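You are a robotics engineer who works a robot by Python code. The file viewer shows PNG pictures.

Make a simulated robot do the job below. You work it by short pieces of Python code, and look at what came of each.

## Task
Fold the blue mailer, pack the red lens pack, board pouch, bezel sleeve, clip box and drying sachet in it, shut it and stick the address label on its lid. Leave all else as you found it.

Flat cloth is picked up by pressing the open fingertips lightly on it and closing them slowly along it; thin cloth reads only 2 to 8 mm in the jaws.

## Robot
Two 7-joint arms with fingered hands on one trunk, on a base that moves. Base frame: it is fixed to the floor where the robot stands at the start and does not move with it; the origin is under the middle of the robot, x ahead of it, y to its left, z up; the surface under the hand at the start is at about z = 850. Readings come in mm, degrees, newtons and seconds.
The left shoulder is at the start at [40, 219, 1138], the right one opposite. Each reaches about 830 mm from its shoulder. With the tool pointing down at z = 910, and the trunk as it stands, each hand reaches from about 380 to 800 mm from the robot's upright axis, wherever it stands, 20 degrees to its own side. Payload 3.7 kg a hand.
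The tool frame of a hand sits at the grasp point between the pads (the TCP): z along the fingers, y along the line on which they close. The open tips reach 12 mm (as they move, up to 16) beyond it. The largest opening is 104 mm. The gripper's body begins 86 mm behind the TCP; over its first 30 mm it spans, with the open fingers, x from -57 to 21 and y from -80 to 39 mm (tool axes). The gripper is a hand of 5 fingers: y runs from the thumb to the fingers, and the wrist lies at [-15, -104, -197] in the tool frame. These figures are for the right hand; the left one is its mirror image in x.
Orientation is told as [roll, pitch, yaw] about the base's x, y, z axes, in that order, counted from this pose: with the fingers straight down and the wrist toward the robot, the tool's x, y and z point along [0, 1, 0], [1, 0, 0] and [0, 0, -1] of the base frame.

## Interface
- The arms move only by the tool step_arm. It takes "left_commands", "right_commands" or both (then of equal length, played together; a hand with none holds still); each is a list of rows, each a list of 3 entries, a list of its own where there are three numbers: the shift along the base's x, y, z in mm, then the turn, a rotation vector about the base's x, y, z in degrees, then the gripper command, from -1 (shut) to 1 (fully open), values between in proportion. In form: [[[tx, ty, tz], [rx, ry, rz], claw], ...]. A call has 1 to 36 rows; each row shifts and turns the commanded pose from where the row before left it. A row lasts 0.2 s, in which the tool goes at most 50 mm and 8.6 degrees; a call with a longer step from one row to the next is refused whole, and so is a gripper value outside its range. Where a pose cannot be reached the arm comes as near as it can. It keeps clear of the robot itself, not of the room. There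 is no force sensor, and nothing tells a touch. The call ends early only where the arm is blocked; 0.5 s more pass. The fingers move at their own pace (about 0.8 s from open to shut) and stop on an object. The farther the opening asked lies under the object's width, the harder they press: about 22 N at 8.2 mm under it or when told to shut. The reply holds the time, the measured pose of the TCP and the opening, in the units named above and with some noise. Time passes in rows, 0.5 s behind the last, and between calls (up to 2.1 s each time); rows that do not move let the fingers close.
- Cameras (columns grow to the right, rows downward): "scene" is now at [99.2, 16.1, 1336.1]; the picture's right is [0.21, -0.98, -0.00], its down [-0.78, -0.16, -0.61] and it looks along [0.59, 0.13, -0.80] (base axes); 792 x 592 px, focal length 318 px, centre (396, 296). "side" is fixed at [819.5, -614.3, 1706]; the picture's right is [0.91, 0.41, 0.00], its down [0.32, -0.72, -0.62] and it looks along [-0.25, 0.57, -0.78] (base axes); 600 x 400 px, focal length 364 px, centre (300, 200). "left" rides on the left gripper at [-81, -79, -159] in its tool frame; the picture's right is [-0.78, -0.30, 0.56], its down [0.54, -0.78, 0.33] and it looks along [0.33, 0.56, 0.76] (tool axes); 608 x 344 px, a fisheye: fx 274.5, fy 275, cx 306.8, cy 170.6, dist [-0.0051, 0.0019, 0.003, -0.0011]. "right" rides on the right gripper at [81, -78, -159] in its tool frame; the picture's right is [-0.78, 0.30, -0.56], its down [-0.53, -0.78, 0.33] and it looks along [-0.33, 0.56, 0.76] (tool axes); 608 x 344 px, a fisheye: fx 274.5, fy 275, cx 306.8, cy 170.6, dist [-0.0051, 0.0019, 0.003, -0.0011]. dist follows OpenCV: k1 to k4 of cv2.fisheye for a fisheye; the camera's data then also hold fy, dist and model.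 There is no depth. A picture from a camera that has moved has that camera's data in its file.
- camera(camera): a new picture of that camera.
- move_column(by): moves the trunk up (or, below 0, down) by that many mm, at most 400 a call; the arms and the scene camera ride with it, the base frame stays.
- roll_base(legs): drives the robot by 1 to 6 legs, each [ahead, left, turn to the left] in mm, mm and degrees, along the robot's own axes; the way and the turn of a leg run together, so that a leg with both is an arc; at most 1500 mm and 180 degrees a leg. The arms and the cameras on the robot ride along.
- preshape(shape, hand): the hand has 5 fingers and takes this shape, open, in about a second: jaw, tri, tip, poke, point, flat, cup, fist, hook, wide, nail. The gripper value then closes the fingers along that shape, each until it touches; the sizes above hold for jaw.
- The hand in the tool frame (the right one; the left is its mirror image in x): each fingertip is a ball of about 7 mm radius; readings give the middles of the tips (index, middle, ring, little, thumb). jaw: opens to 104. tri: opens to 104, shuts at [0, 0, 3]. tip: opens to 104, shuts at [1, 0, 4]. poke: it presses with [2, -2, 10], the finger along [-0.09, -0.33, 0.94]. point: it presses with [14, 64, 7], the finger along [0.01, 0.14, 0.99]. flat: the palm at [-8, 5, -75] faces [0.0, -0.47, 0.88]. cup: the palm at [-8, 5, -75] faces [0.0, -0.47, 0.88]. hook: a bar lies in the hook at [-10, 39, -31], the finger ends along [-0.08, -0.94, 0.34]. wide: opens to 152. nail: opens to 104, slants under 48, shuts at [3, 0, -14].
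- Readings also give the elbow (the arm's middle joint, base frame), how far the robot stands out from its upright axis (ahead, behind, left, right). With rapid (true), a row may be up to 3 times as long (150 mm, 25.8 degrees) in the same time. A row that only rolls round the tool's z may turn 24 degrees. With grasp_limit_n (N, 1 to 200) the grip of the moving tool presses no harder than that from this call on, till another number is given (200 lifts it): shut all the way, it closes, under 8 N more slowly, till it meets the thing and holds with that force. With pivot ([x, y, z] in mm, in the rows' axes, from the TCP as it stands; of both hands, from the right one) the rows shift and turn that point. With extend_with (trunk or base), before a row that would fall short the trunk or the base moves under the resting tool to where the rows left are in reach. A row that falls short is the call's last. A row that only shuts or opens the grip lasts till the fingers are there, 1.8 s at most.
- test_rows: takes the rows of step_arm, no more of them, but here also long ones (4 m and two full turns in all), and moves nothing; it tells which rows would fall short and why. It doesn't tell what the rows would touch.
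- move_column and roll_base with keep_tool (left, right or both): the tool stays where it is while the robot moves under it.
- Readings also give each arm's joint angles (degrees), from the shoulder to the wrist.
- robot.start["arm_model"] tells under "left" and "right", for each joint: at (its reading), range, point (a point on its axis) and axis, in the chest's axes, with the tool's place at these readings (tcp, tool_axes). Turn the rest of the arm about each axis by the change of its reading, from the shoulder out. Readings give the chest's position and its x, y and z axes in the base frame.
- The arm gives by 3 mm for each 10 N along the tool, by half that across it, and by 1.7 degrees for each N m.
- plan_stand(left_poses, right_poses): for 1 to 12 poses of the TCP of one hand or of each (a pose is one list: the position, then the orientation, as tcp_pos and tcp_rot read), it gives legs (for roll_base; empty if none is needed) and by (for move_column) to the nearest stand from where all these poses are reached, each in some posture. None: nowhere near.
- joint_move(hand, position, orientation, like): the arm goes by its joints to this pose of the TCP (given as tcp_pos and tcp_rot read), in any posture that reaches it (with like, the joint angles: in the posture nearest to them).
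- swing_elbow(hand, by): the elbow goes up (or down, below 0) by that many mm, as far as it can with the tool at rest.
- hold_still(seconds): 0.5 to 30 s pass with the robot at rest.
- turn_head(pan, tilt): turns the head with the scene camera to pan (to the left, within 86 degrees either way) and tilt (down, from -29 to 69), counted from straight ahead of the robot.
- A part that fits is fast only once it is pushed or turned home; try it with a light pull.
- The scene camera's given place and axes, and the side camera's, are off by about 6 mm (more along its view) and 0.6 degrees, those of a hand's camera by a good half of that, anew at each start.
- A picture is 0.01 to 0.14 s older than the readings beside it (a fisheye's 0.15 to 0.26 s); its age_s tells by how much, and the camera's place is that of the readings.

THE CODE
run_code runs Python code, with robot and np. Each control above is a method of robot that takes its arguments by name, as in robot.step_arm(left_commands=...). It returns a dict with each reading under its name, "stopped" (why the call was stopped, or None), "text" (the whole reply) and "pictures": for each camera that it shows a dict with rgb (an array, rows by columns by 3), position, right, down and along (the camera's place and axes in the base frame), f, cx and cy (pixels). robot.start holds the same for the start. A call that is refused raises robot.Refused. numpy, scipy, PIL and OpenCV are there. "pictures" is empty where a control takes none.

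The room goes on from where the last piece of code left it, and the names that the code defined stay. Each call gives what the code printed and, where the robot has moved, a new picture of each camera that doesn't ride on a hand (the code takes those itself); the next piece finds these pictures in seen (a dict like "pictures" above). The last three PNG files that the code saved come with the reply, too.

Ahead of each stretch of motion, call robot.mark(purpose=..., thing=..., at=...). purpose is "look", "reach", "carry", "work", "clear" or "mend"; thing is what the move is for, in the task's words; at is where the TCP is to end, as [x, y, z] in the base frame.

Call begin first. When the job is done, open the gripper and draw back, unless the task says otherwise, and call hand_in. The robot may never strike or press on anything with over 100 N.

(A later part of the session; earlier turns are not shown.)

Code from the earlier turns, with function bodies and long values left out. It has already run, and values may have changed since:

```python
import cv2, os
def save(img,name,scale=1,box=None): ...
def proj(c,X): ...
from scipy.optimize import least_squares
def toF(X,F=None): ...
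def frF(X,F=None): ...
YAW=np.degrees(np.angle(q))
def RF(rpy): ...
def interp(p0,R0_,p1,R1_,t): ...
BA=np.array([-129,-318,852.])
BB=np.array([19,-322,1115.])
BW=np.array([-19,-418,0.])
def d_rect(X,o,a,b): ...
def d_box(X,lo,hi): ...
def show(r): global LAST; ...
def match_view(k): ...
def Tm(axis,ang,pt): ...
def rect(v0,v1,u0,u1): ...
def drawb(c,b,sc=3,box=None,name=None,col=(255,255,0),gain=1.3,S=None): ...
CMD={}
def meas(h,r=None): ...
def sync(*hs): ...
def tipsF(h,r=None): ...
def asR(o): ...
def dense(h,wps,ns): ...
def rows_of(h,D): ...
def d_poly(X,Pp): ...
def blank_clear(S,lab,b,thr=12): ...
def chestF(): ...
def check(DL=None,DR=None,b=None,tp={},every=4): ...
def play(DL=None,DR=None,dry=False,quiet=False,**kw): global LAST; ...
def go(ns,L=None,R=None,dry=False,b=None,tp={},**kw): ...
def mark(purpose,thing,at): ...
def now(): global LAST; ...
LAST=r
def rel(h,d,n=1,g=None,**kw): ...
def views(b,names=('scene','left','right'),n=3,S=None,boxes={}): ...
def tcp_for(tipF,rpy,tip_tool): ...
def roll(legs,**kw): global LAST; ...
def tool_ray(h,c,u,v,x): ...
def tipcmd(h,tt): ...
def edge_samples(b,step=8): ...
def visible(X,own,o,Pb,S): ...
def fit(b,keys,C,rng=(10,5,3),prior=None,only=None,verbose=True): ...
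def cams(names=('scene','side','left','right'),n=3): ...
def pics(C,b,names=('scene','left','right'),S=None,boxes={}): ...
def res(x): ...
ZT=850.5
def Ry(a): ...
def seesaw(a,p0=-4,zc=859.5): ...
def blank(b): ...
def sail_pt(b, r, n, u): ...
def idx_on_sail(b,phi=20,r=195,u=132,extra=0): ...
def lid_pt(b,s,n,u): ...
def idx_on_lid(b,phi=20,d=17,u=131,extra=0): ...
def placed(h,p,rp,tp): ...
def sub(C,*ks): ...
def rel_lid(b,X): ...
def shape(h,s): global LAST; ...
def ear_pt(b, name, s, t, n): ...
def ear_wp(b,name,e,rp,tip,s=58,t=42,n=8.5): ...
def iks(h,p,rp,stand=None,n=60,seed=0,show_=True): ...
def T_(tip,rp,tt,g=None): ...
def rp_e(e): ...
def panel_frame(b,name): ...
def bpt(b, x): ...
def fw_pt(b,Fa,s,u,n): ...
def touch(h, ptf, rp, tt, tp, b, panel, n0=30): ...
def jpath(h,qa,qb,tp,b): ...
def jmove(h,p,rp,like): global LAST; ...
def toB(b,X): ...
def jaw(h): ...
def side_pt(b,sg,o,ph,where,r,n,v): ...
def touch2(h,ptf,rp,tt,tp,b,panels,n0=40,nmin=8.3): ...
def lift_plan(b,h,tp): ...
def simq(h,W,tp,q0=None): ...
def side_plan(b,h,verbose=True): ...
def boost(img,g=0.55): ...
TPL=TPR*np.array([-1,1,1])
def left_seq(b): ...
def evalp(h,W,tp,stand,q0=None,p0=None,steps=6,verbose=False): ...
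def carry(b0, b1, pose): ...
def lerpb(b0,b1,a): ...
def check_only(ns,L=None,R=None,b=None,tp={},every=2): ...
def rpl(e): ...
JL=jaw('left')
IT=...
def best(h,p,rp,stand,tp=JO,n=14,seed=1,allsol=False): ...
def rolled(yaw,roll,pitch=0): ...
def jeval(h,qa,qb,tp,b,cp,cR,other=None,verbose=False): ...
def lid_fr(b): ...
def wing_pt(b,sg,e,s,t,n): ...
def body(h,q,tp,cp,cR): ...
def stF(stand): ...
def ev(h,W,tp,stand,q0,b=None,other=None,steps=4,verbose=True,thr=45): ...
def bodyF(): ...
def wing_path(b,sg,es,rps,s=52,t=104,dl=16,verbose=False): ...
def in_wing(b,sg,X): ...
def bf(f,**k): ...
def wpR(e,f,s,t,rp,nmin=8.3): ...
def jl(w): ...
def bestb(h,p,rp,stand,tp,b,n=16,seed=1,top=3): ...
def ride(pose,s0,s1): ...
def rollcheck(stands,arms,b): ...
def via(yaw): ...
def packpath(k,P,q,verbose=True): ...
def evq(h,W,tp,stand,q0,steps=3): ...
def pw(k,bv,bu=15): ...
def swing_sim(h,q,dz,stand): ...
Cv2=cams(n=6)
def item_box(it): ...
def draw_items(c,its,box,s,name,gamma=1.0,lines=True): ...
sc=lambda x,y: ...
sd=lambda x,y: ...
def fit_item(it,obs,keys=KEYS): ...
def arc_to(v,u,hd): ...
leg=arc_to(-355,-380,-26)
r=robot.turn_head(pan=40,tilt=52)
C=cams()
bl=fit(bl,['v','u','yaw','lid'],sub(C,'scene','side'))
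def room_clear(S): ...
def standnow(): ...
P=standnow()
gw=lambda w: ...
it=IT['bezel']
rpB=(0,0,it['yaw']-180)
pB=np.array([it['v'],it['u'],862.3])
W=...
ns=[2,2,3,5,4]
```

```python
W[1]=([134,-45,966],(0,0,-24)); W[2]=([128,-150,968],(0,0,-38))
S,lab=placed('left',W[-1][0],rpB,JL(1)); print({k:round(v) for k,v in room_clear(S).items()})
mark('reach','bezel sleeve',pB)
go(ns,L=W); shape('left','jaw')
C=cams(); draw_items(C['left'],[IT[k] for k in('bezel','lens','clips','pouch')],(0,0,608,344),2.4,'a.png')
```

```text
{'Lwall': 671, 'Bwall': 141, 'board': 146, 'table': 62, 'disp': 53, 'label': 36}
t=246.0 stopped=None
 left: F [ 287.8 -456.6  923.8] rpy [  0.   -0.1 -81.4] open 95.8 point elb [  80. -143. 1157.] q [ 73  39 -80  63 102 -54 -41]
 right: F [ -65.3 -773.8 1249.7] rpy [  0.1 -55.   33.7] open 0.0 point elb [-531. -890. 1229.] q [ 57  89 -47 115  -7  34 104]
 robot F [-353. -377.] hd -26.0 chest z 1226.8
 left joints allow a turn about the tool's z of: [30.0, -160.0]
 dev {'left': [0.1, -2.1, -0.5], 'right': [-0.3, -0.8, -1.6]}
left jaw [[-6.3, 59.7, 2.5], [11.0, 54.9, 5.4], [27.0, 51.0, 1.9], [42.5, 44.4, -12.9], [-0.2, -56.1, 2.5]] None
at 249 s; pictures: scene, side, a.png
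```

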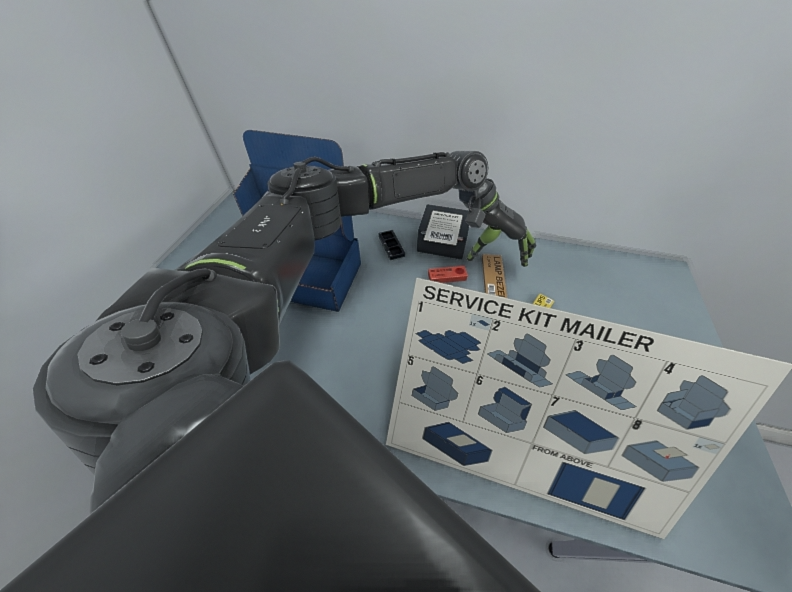

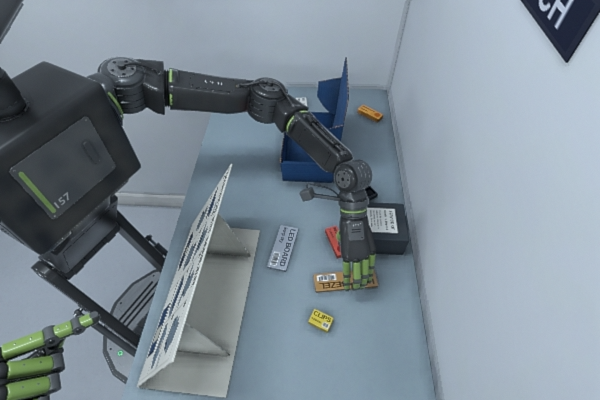

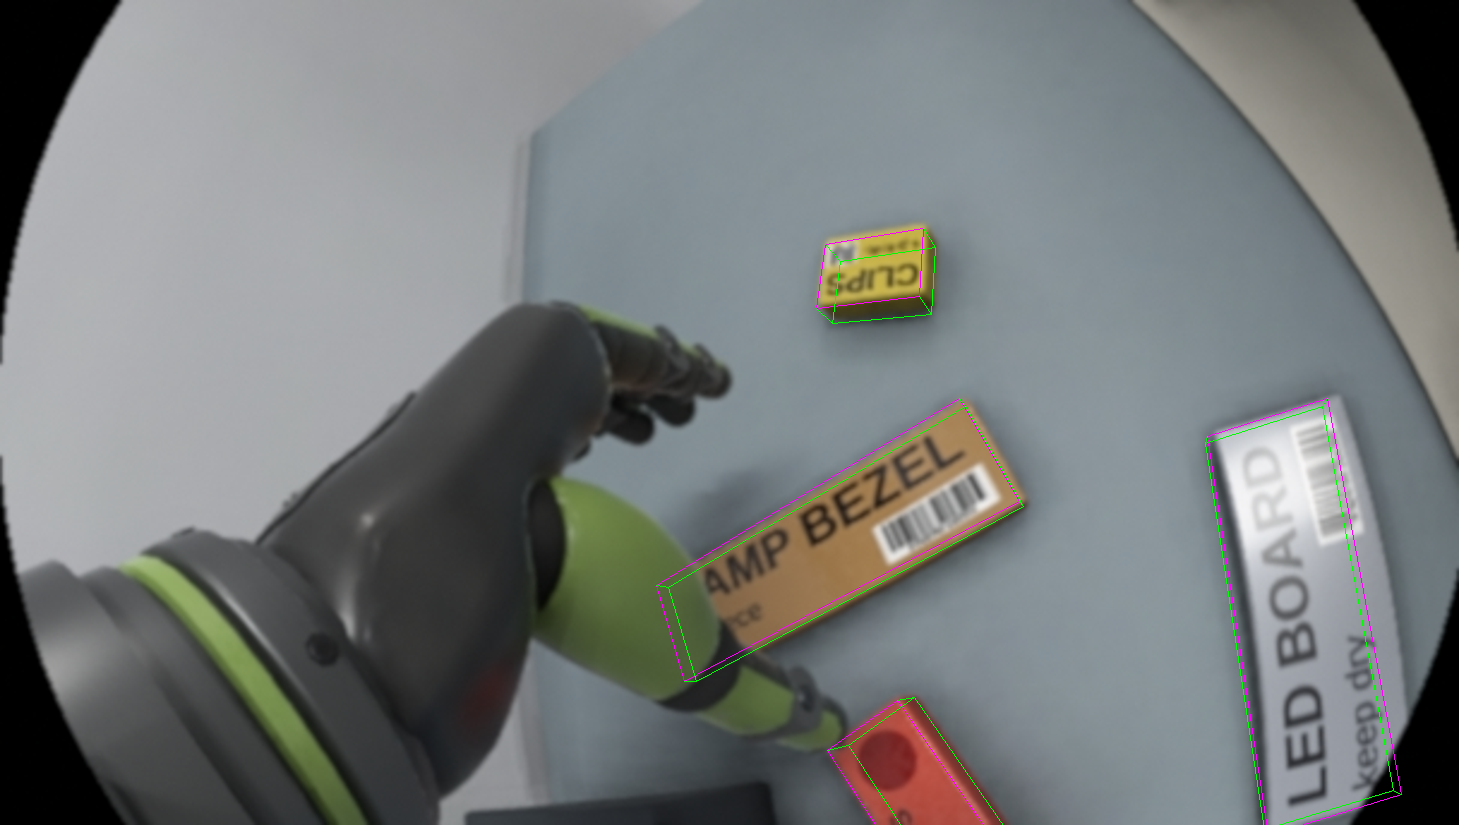

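```python
dv_=meas('left')[0]-CMD['left'][0]
pg=pB-dv_*[1,1,0]+[0,0,1.2]
go([3,2],L=[(pg+[0,0,12],rpB,gw(68)),(pg,rpB,gw(66))])
print(LAST['left_fingertips'],tipsF('left').round(1))
```

```text
t=252.4 stopped=None
 left: F [ 295.2 -466.   863.4] rpy [  0.    0.1 -81.4] open 64.7 jaw elb [  76. -171. 1125.] q [ 68  33 -77  52 103 -51 -50]
 right: F [ -65.3 -774.3 1250.6] rpy [  0.2 -55.1  33.7] open 0.0 point elb [-531. -890. 1229.] q [ 57  89 -47 115  -7  34 104]
 robot F [-353. -377.] hd -26.0 chest z 1226.8
 left joints allow a turn about the tool's z of: [20.0, -20.0]
 dev {'left': [0.8, -1.6, -0.1], 'right': [-0.3, -1.4, -0.7]}
[[-5.5, 39.6, 4.4], [10.9, 39.6, 4.4], [26.7, 40.5, -0.2], [42.3, 43.2, -11.7], [-0.1, -39.7, 2.4]] [[ 295.7 -506.   858.9]
 [ 311.9 -503.5  858.9]
 [ 327.7 -502.1  863.5]
 [ 343.5 -502.4  875. ]
 [ 289.2 -426.8  861.1]]
at 252 s; pictures: scene, side
```

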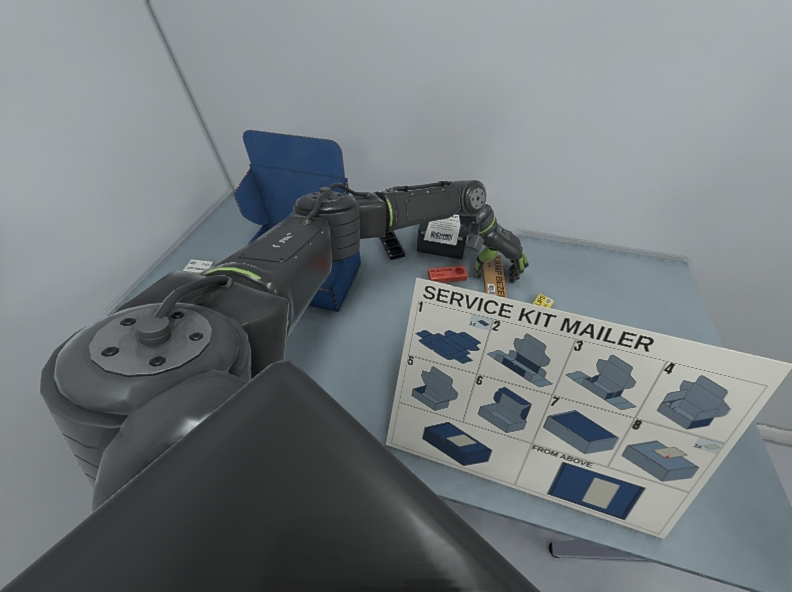

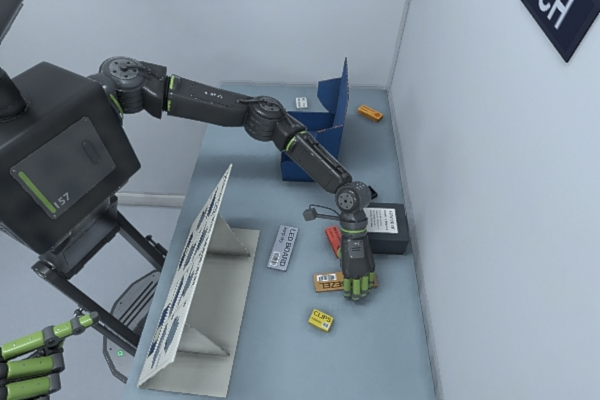

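```python
rpB=(0,-2,it['yaw']-180); pg=pg+[0,0,-2.7]
go([1,1],L=[(pg,rpB,gw(58)),(pg,rpB,-1)],grasp_limit_n=10)
print(LAST['left_fingertips'],tipsF('left').round(1))
C=cams(('left',)); draw_items(C['left'],[IT['bezel']],(150,60,480,330),4,'a.png')
```

```text
t=253.9 stopped=None
 left: F [ 295.6 -466.4  863.1] rpy [  0.1  -1.8 -81.4] open 42.6 jaw elb [  75. -166. 1123.] q [ 66  33 -76  52 104 -50 -51]
 right: F [ -65.7 -774.4 1250.6] rpy [  0.2 -55.1  33.7] open 0.0 point elb [-528. -891. 1228.] q [ 57  89 -47 115  -7  34 104]
 robot F [-353. -377.] hd -26.0 chest z 1227.7
 left joints allow a turn about the tool's z of: [20.0, -20.0]
 dev {'left': [1.2, -2.0, 2.3], 'right': [-0.7, -1.5, -0.7]}
[[-5.6, 26.1, 3.7], [10.7, 26.9, 4.3], [26.4, 24.0, 1.7], [42.8, 23.9, -12.3], [-0.4, -33.4, 2.7]] [[ 294.  -493.1  860.2]
 [ 310.2 -491.5  859.7]
 [ 325.3 -486.2  862.2]
 [ 341.4 -483.2  876.2]
 [ 290.2 -433.5  859.4]]
at 254 s; pictures: scene, side, a.png
```

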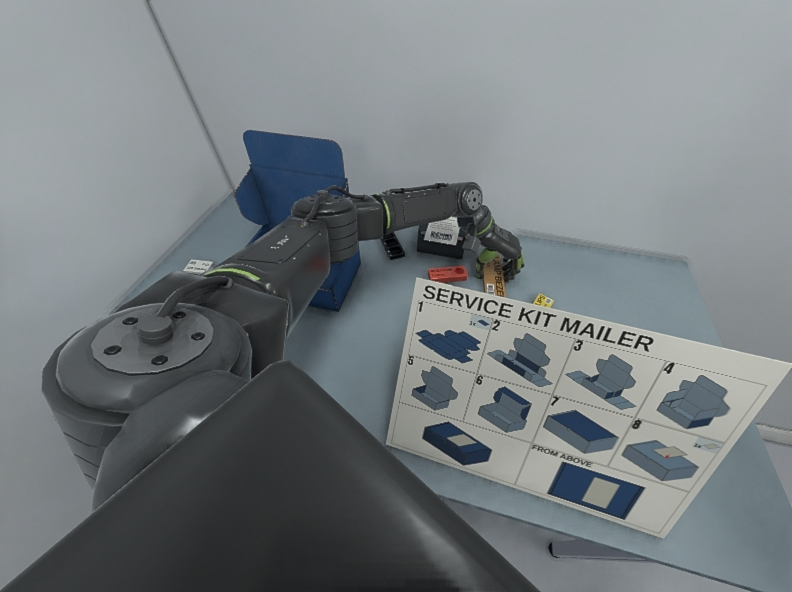

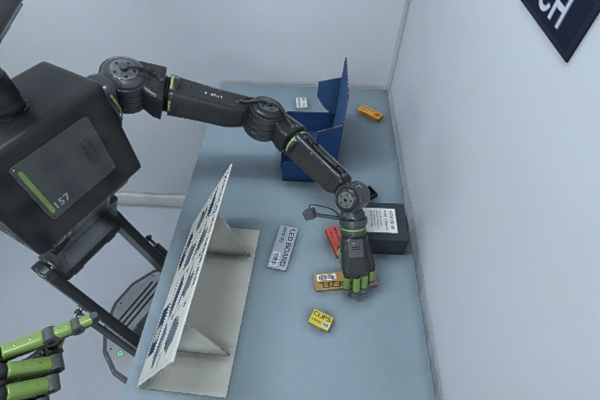

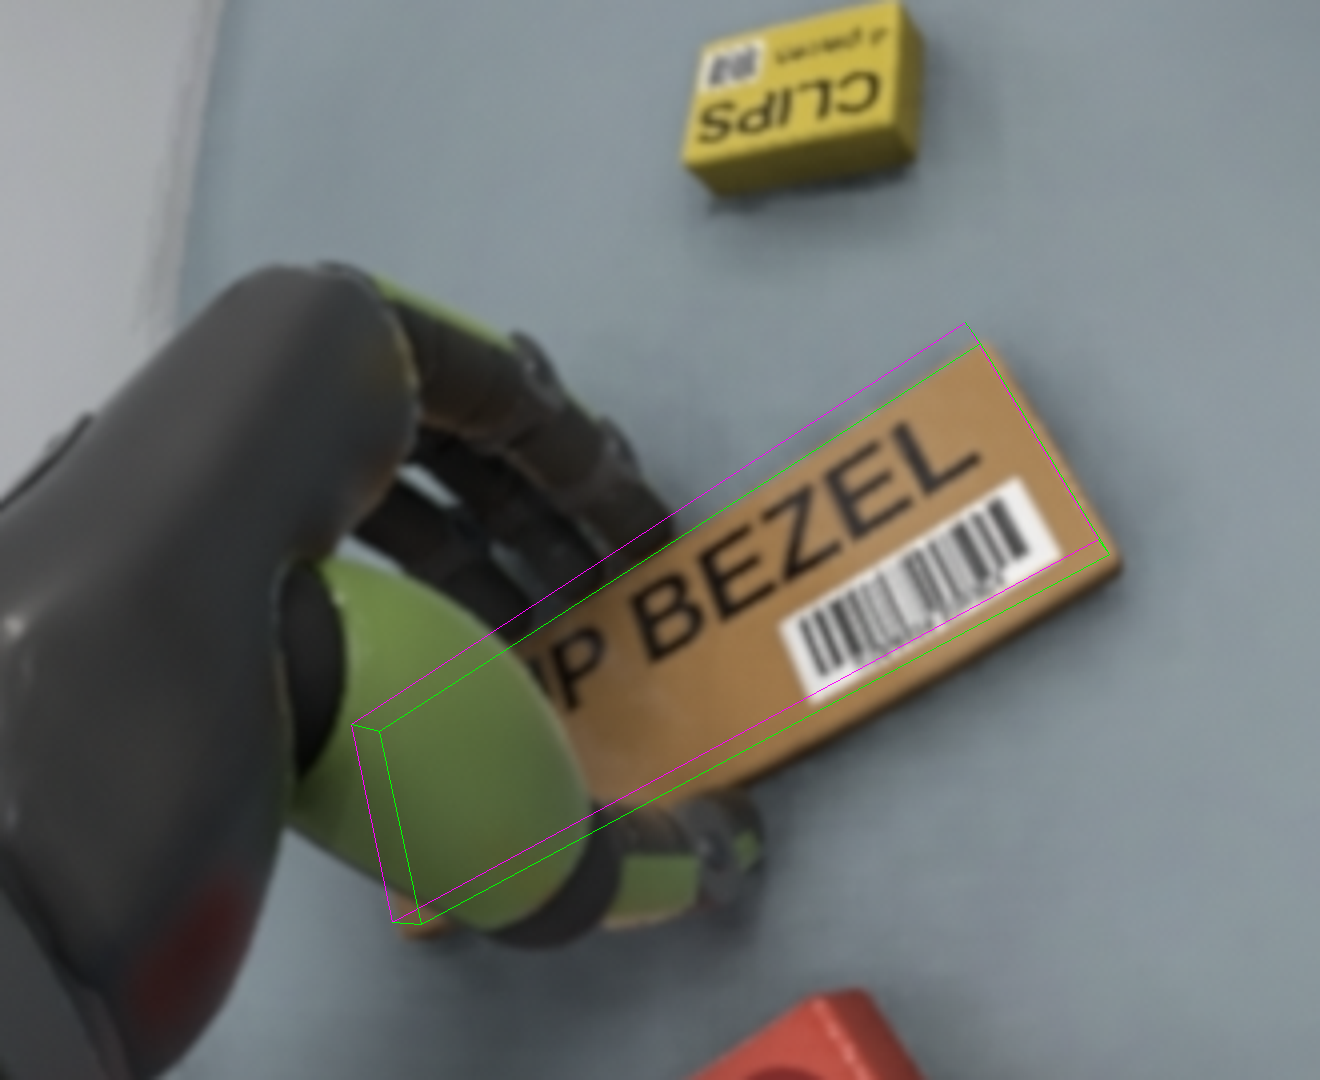

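```python
mark('carry','bezel sleeve',bpt(bl,[8,0,12]))
go([2,2],L=[(pg+[0,0,14],rpB,-1),(pg+[-10,4,45],rpB,-1)])
print(LAST['left_fingertips'])
C=cams(('left','side','scene')); p,R=meas('left'); itm={**IT['bezel'],'v':p[0]-0.5,'u':p[1]+3.5,'z':p[2]-11.5}
draw_items(C['left'],[itm],(150,60,480,330),4,'a.png'); draw_items(C['side'],[itm],(290,230,410,320),8,'b.png')
```

```text
t=255.3 stopped=None
 left: F [ 284.2 -461.   906.6] rpy [  0.   -2.  -81.5] open 12.5 jaw elb [  80. -142. 1148.] q [ 71  39 -80  63 103 -50 -43]
 right: F [ -65.1 -774.3 1250.5] rpy [  0.2 -55.1  33.7] open 0.0 point elb [-533. -892. 1227.] q [ 57  89 -46 115  -7  34 105]
 robot F [-353. -377.] hd -26.0 chest z 1226.0
 left joints allow a turn about the tool's z of: [30.0, -160.0]
 dev {'left': [-0.2, -0.6, 0.8], 'right': [-0.1, -1.4, -0.8]}
[[-5.6, 13.0, 3.7], [11.4, 14.2, 4.6], [27.1, 15.2, 0.1], [42.9, 13.1, -12.9], [-0.3, -15.3, 3.4]]
at 256 s; pictures: scene, side, a.png, b.png
```

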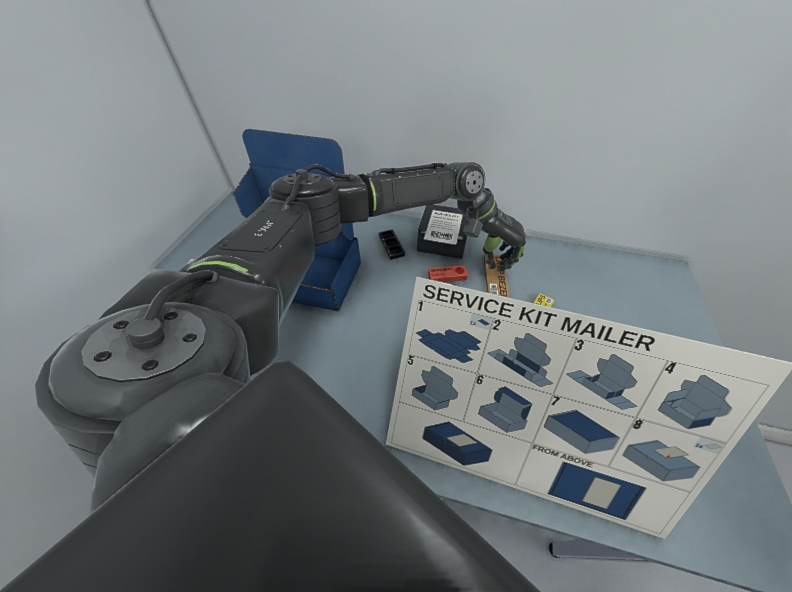

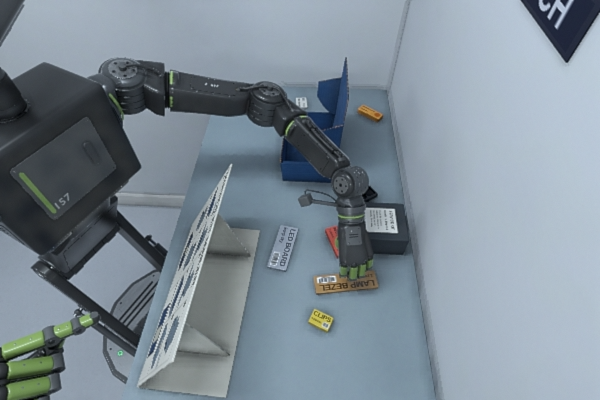

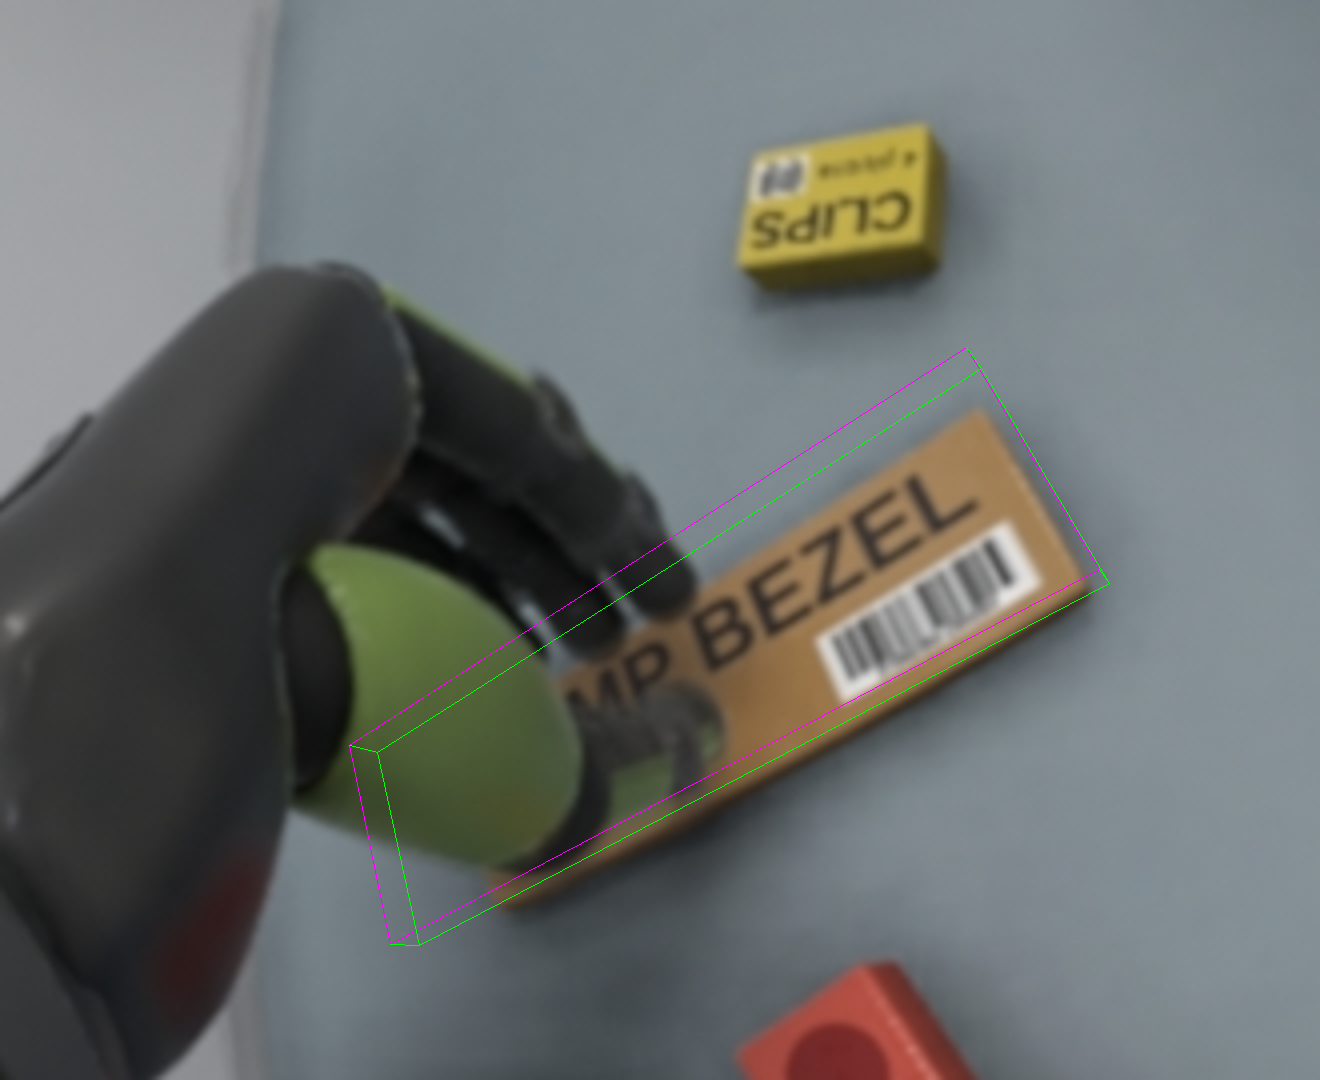

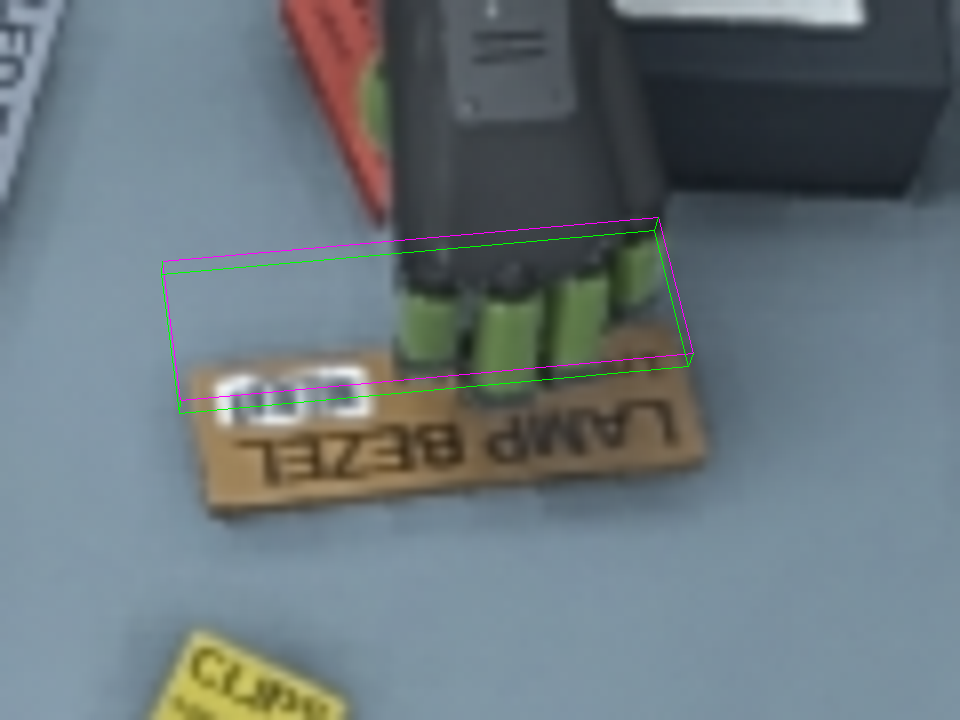

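```python
C=cams(n=5)
def refit_item(it,C,keys=('v','u','yaw'),col=None,rng=(5,3,2),verbose=True):
    # silhouette fit on colour contrast against the table
    it=dict(it); S=bodyF(); Pb={**blank(bl),'board':np.array([BA,BB,BB+BW,BA+BW])}
    def samples(it):
        bot,top=item_box(it); X=[];Tn=[];K=[]
        for k,Pp in enumerate((bot,top)):
            for j in range(4):
                a,b=Pp[j],Pp[(j+1)%4]
                for t in np.linspace(0.12,0.88,10): X.append(a+(b-a)*t); Tn.append((b-a)/np.linalg.norm(b-a))
        return np.array(X),np.array(Tn),np.vstack([bot,top])
    for w in rng:
        X,Tn,V=samples(it); M=[]
        for nm,c in C.items():
            if ((frF(V)-c['position'])@c['along']).min()<20: continue
            im=cv2.GaussianBlur(c['rgb'].astype(np.float32),(0,0),0.5); uv=proj(c,frF(X)); hull=cv2.convexHull(proj(c,frF(V)).astype(np.float32)); cen=proj(c,frF(V.mean(0)))
            on=np.array([abs(cv2.pointPolygonTest(hull,(float(p[0]),float(p[1])),True))<0.9 for p in uv])
            vis=visible(X,['x']*len(X),toF(c['position']),Pb,S)&on
            tv=proj(c,frF(X+Tn))-uv; tv/=np.linalg.norm(tv,axis=1)[:,None]; nv=np.stack([-tv[:,1],tv[:,0]],1); nv*=np.sign(((uv-cen)*nv).sum(1))[:,None]
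            ww=w*(1.6 if c.get('model') else 0.8); s=np.arange(-ww-1,ww+1.01,0.25); pp=(uv[:,None]+s[None,:,None]*nv[:,None]-0.5).astype(np.float32)
            pr=cv2.remap(im,pp[...,0],pp[...,1],cv2.INTER_LINEAR); I=[];Q=[]
            for i in np.where(vis&(pp.min((1,2))>1)&(pp[...,0].max(1)<im.shape[1]-2)&(pp[...,1].max(1)<im.shape[0]-2))[0]:
                d=np.linalg.norm(pr[i]-pr[i,-3:].mean(0),axis=1); 
                if d.max()<25: continue
                j=np.where(d>0.5*min(d.max(),70))[0][-1]; I.append(i); Q.append(uv[i]+nv[i]*s[j])
            if I: M.append((c,np.array(I),np.array(Q),nv[I]))
        def rs(x):
            Xn=samples({**it,**dict(zip(keys,x))})[0]
            return np.concatenate([((proj(c,frF(Xn[I]))-Q)*N).sum(1) for c,I,Q,N in M])
        so=least_squares(rs,[it.get(k,ZT) for k in keys],loss='soft_l1',f_scale=0.6); it.update({k:round(float(v),1) for k,v in zip(keys,so.x)})
    if verbose: print(it,[len(m[1]) for m in M],round(float(np.median(np.abs(so.fun))),2))
    return it
it=refit_item({**IT['bezel'],'v':294,'u':-470,'yaw':96},sub(C,'side','left'),rng=(7,5,3))
it_=refit_item(it,sub(C,'left')); it_=refit_item(it,sub(C,'side'))
draw_items(C['left'],[it],(150,60,480,330),4,'a.png'); draw_items(C['side'],[it],(290,230,410,320),8,'b.png')
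save(C['left']['rgb'],'c.png',10,(300,200,440,300))
```

```text
{'v': 290.8, 'u': -469.6, 'yaw': 98.9, 'L': 156.0, 'W': 46.9, 'H': 8.6} [50, 26] 0.42
{'v': 289.9, 'u': -464.5, 'yaw': 101.6, 'L': 156.0, 'W': 46.9, 'H': 8.6} [26] 0.34
{'v': 294.1, 'u': -472.6, 'yaw': 98.3, 'L': 156.0, 'W': 46.9, 'H': 8.6} [54] 0.35
at 256 s; pictures: a.png, b.png, c.png
```

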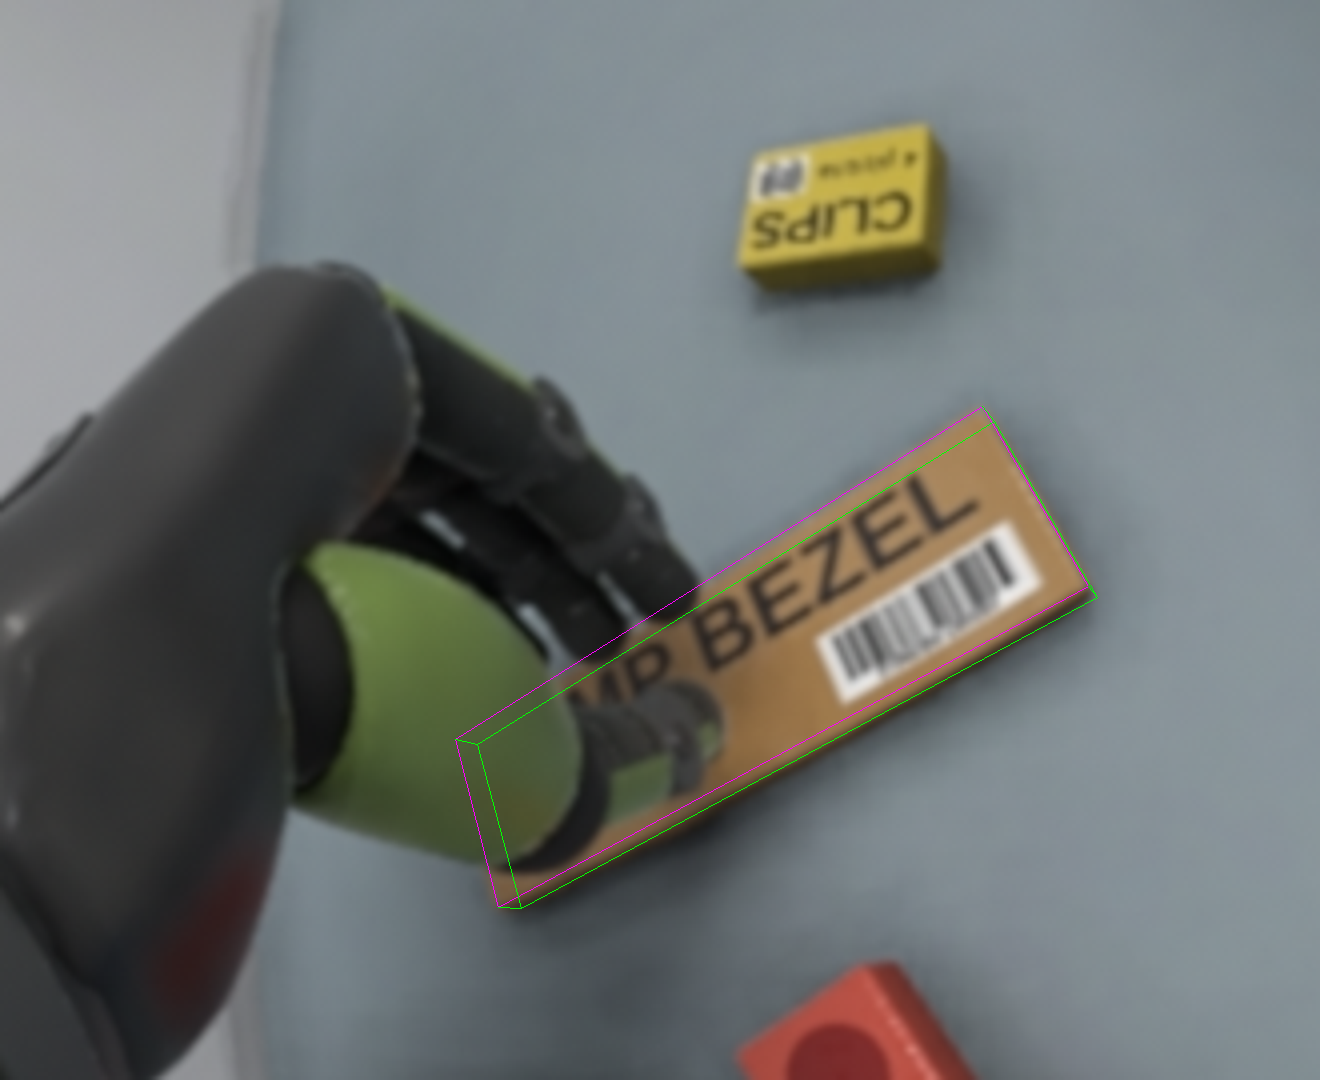

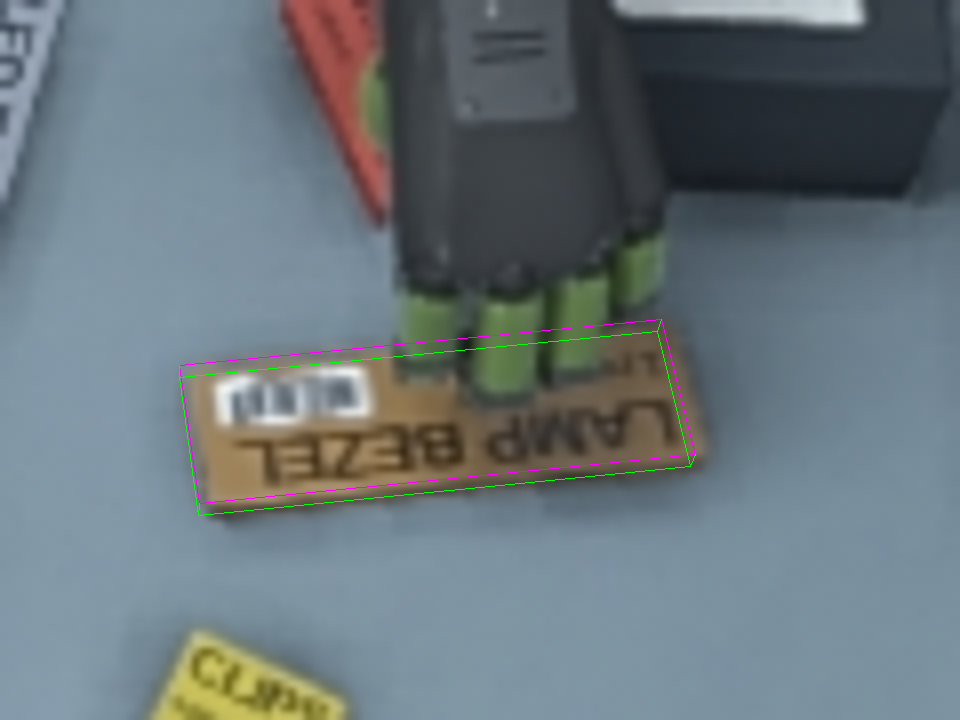

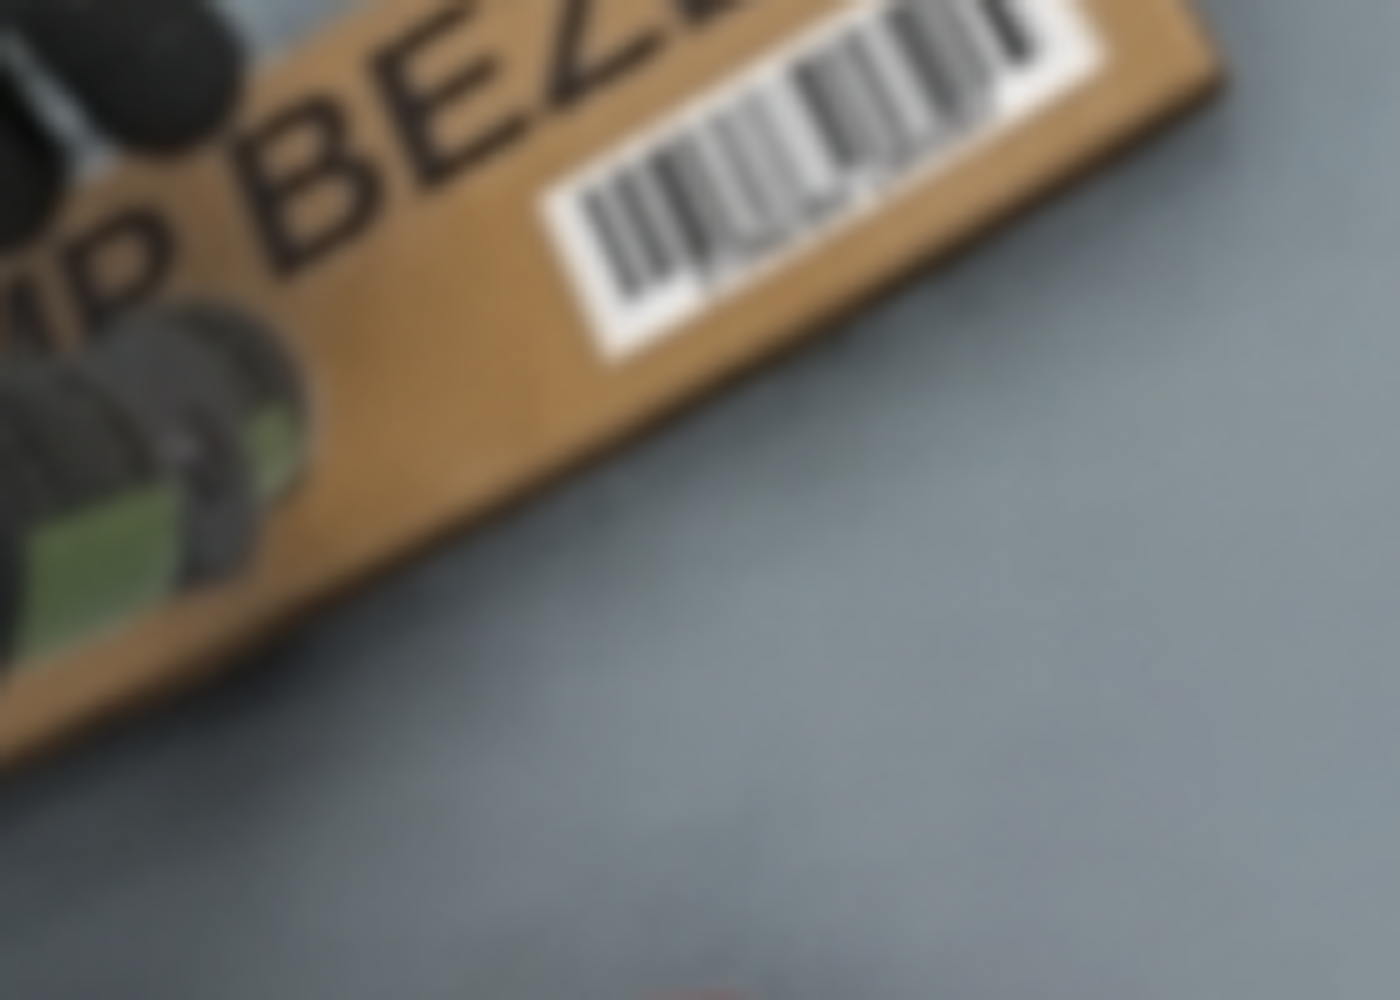

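```python
for k in ('clips','lens','pouch'):
    try:
        print(k,IT[k]['v'],IT[k]['u']); refit_item(IT[k],sub(C,'left')); refit_item(IT[k],sub(C,'side'))
    except Exception as e: print(e)
print('orig bezel in Cv2'); refit_item(IT['bezel'],sub(Cv2,'side')); 
refit_item({**it,'v':294,'u':-471},sub(C,'scene'))
draw_items(C['left'],[{**it,'v':294,'u':-471.2,'yaw':99.9},IT['clips'],IT['lens'],IT['pouch']],(0,0,608,344),2.4,'a.png')
draw_items(C['scene'],[{**it,'v':294,'u':-471.2,'yaw':99.9},IT['clips'],IT['lens']],(410,225,570,320),8,'b.png')
```

```text
clips 233.1 -572.0
{'v': 232.0, 'u': -569.0, 'yaw': 65.2, 'L': 47.9, 'W': 33.7, 'H': 15.5} [40] 0.81
{'v': 235.7, 'u': -574.4, 'yaw': 66.2, 'L': 47.9, 'W': 33.7, 'H': 15.5} [60] 0.75
lens 272.3 -354.9
{'v': 270.2, 'u': -355.1, 'yaw': 21.7, 'L': 88.1, 'W': 32.3, 'H': 17.9} [16] 0.03
{'v': 270.8, 'u': -354.5, 'yaw': 22.1, 'L': 88.1, 'W': 32.3, 'H': 17.9} [20] 0.05
pouch 129.7 -376.9
{'v': 121.9, 'u': -374.8, 'yaw': -11.3, 'L': 134.5, 'W': 48.4, 'H': 8.1} [11] 0.06
{'v': 128.1, 'u': -378.3, 'yaw': -10.3, 'L': 134.5, 'W': 48.4, 'H': 8.1} [60] 0.21
orig bezel in Cv2
{'v': 292.9, 'u': -468.0, 'yaw': 98.2, 'L': 156.0, 'W': 46.9, 'H': 8.6} [53] 0.3
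{'v': 291.3, 'u': -469.3, 'yaw': 100.1, 'L': 156.0, 'W': 46.9, 'H': 8.6} [16] 0.18
at 256 s; pictures: a.png, b.png
```

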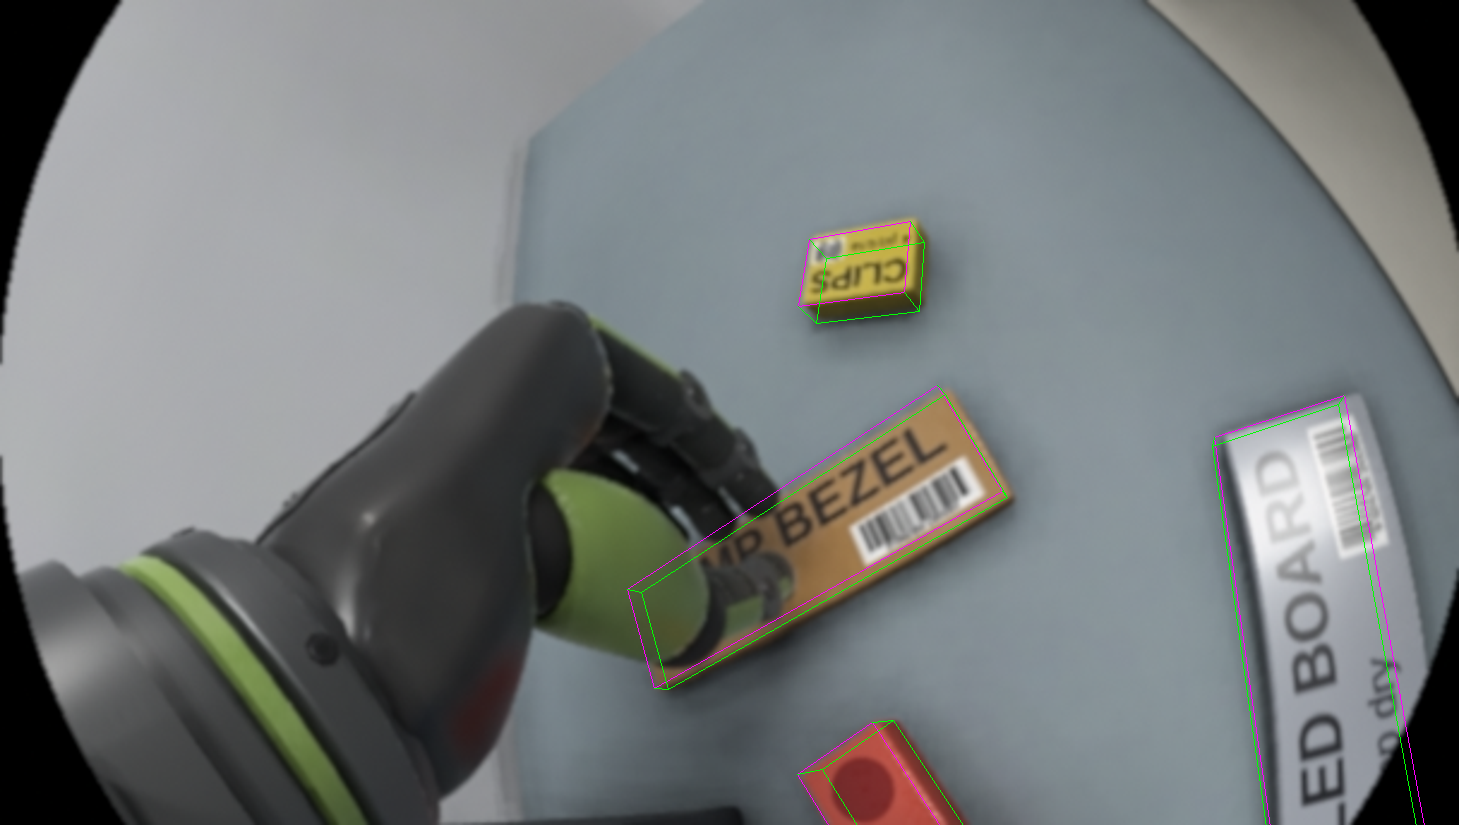

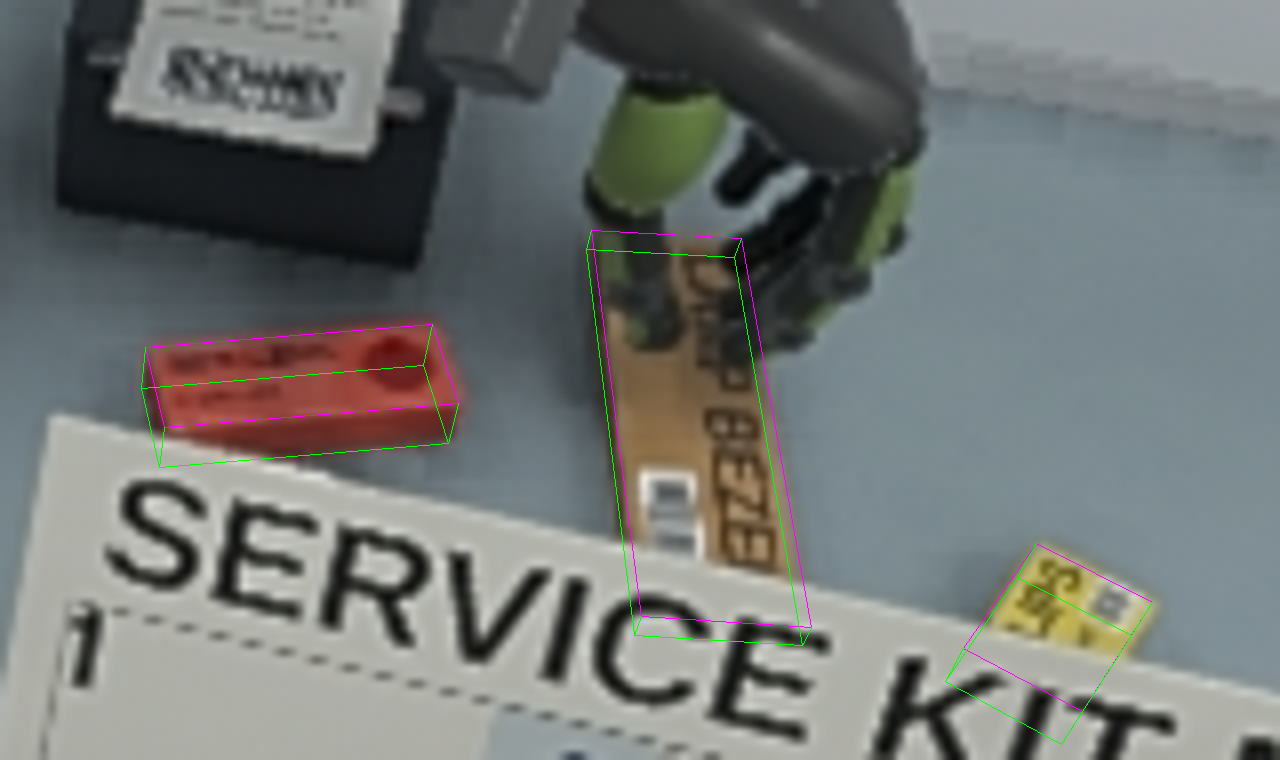

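```python
IT['bezel'].update(v=293.3,u=-468.8,yaw=100.0,H=7.0)
it=IT['bezel']; rpB=(0,0,it['yaw']-180); pB=np.array([it['v'],it['u'],862.3])
mark('mend','bezel sleeve',pB)
robot.step_arm.__doc__ and None
shape('left','nail')
go([3],L=[(pB+[2,1,14],rpB,gw(57))],grasp_limit_n=200)
print(LAST['left_fingertips'],tipsF('left').round(1))
C=cams(n=4); draw_items(C['left'],[it],(200,80,460,300),5,'a.png'); save(C['scene']['rgb'],'b.png',12,(460,225,545,300))
```

```text
left nail [[-0.1, 55.5, 3.5], [9.2, -3.3, -45.0], [25.2, -8.7, -52.7], [35.6, -9.7, -56.8], [-0.2, -56.2, 2.8]] None
t=257.7 stopped=None
 left: F [ 295.9 -468.9  875.7] rpy [  0.1   0.1 -80.1] open 57.6 nail elb [  78. -168. 1133.] q [ 70  34 -80  55 103 -50 -45]
 right: F [ -65.3 -774.2 1250.7] rpy [  0.2 -55.1  33.7] open 0.0 point elb [-531. -890. 1226.] q [ 57  89 -46 115  -7  34 105]
 robot F [-353. -377.] hd -26.0 chest z 1226.0
 left joints allow a turn about the tool's z of: [20.0, -140.0]
 dev {'left': [0.6, -1.1, -0.6], 'right': [-0.3, -1.3, -0.6]}
[[-0.8, 34.9, -7.5], [8.9, -4.9, -46.5], [25.1, -8.3, -55.3], [35.7, -8.4, -62.2], [-0.7, -37.5, -5.6]] [[ 301.1 -503.4  883.1]
 [ 303.8 -462.6  922.2]
 [ 319.1 -456.5  931.1]
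 [ 329.5 -454.6  938. ]
 [ 288.8 -432.   881.4]]
at 258 s; pictures: scene, side, a.png, b.png
```

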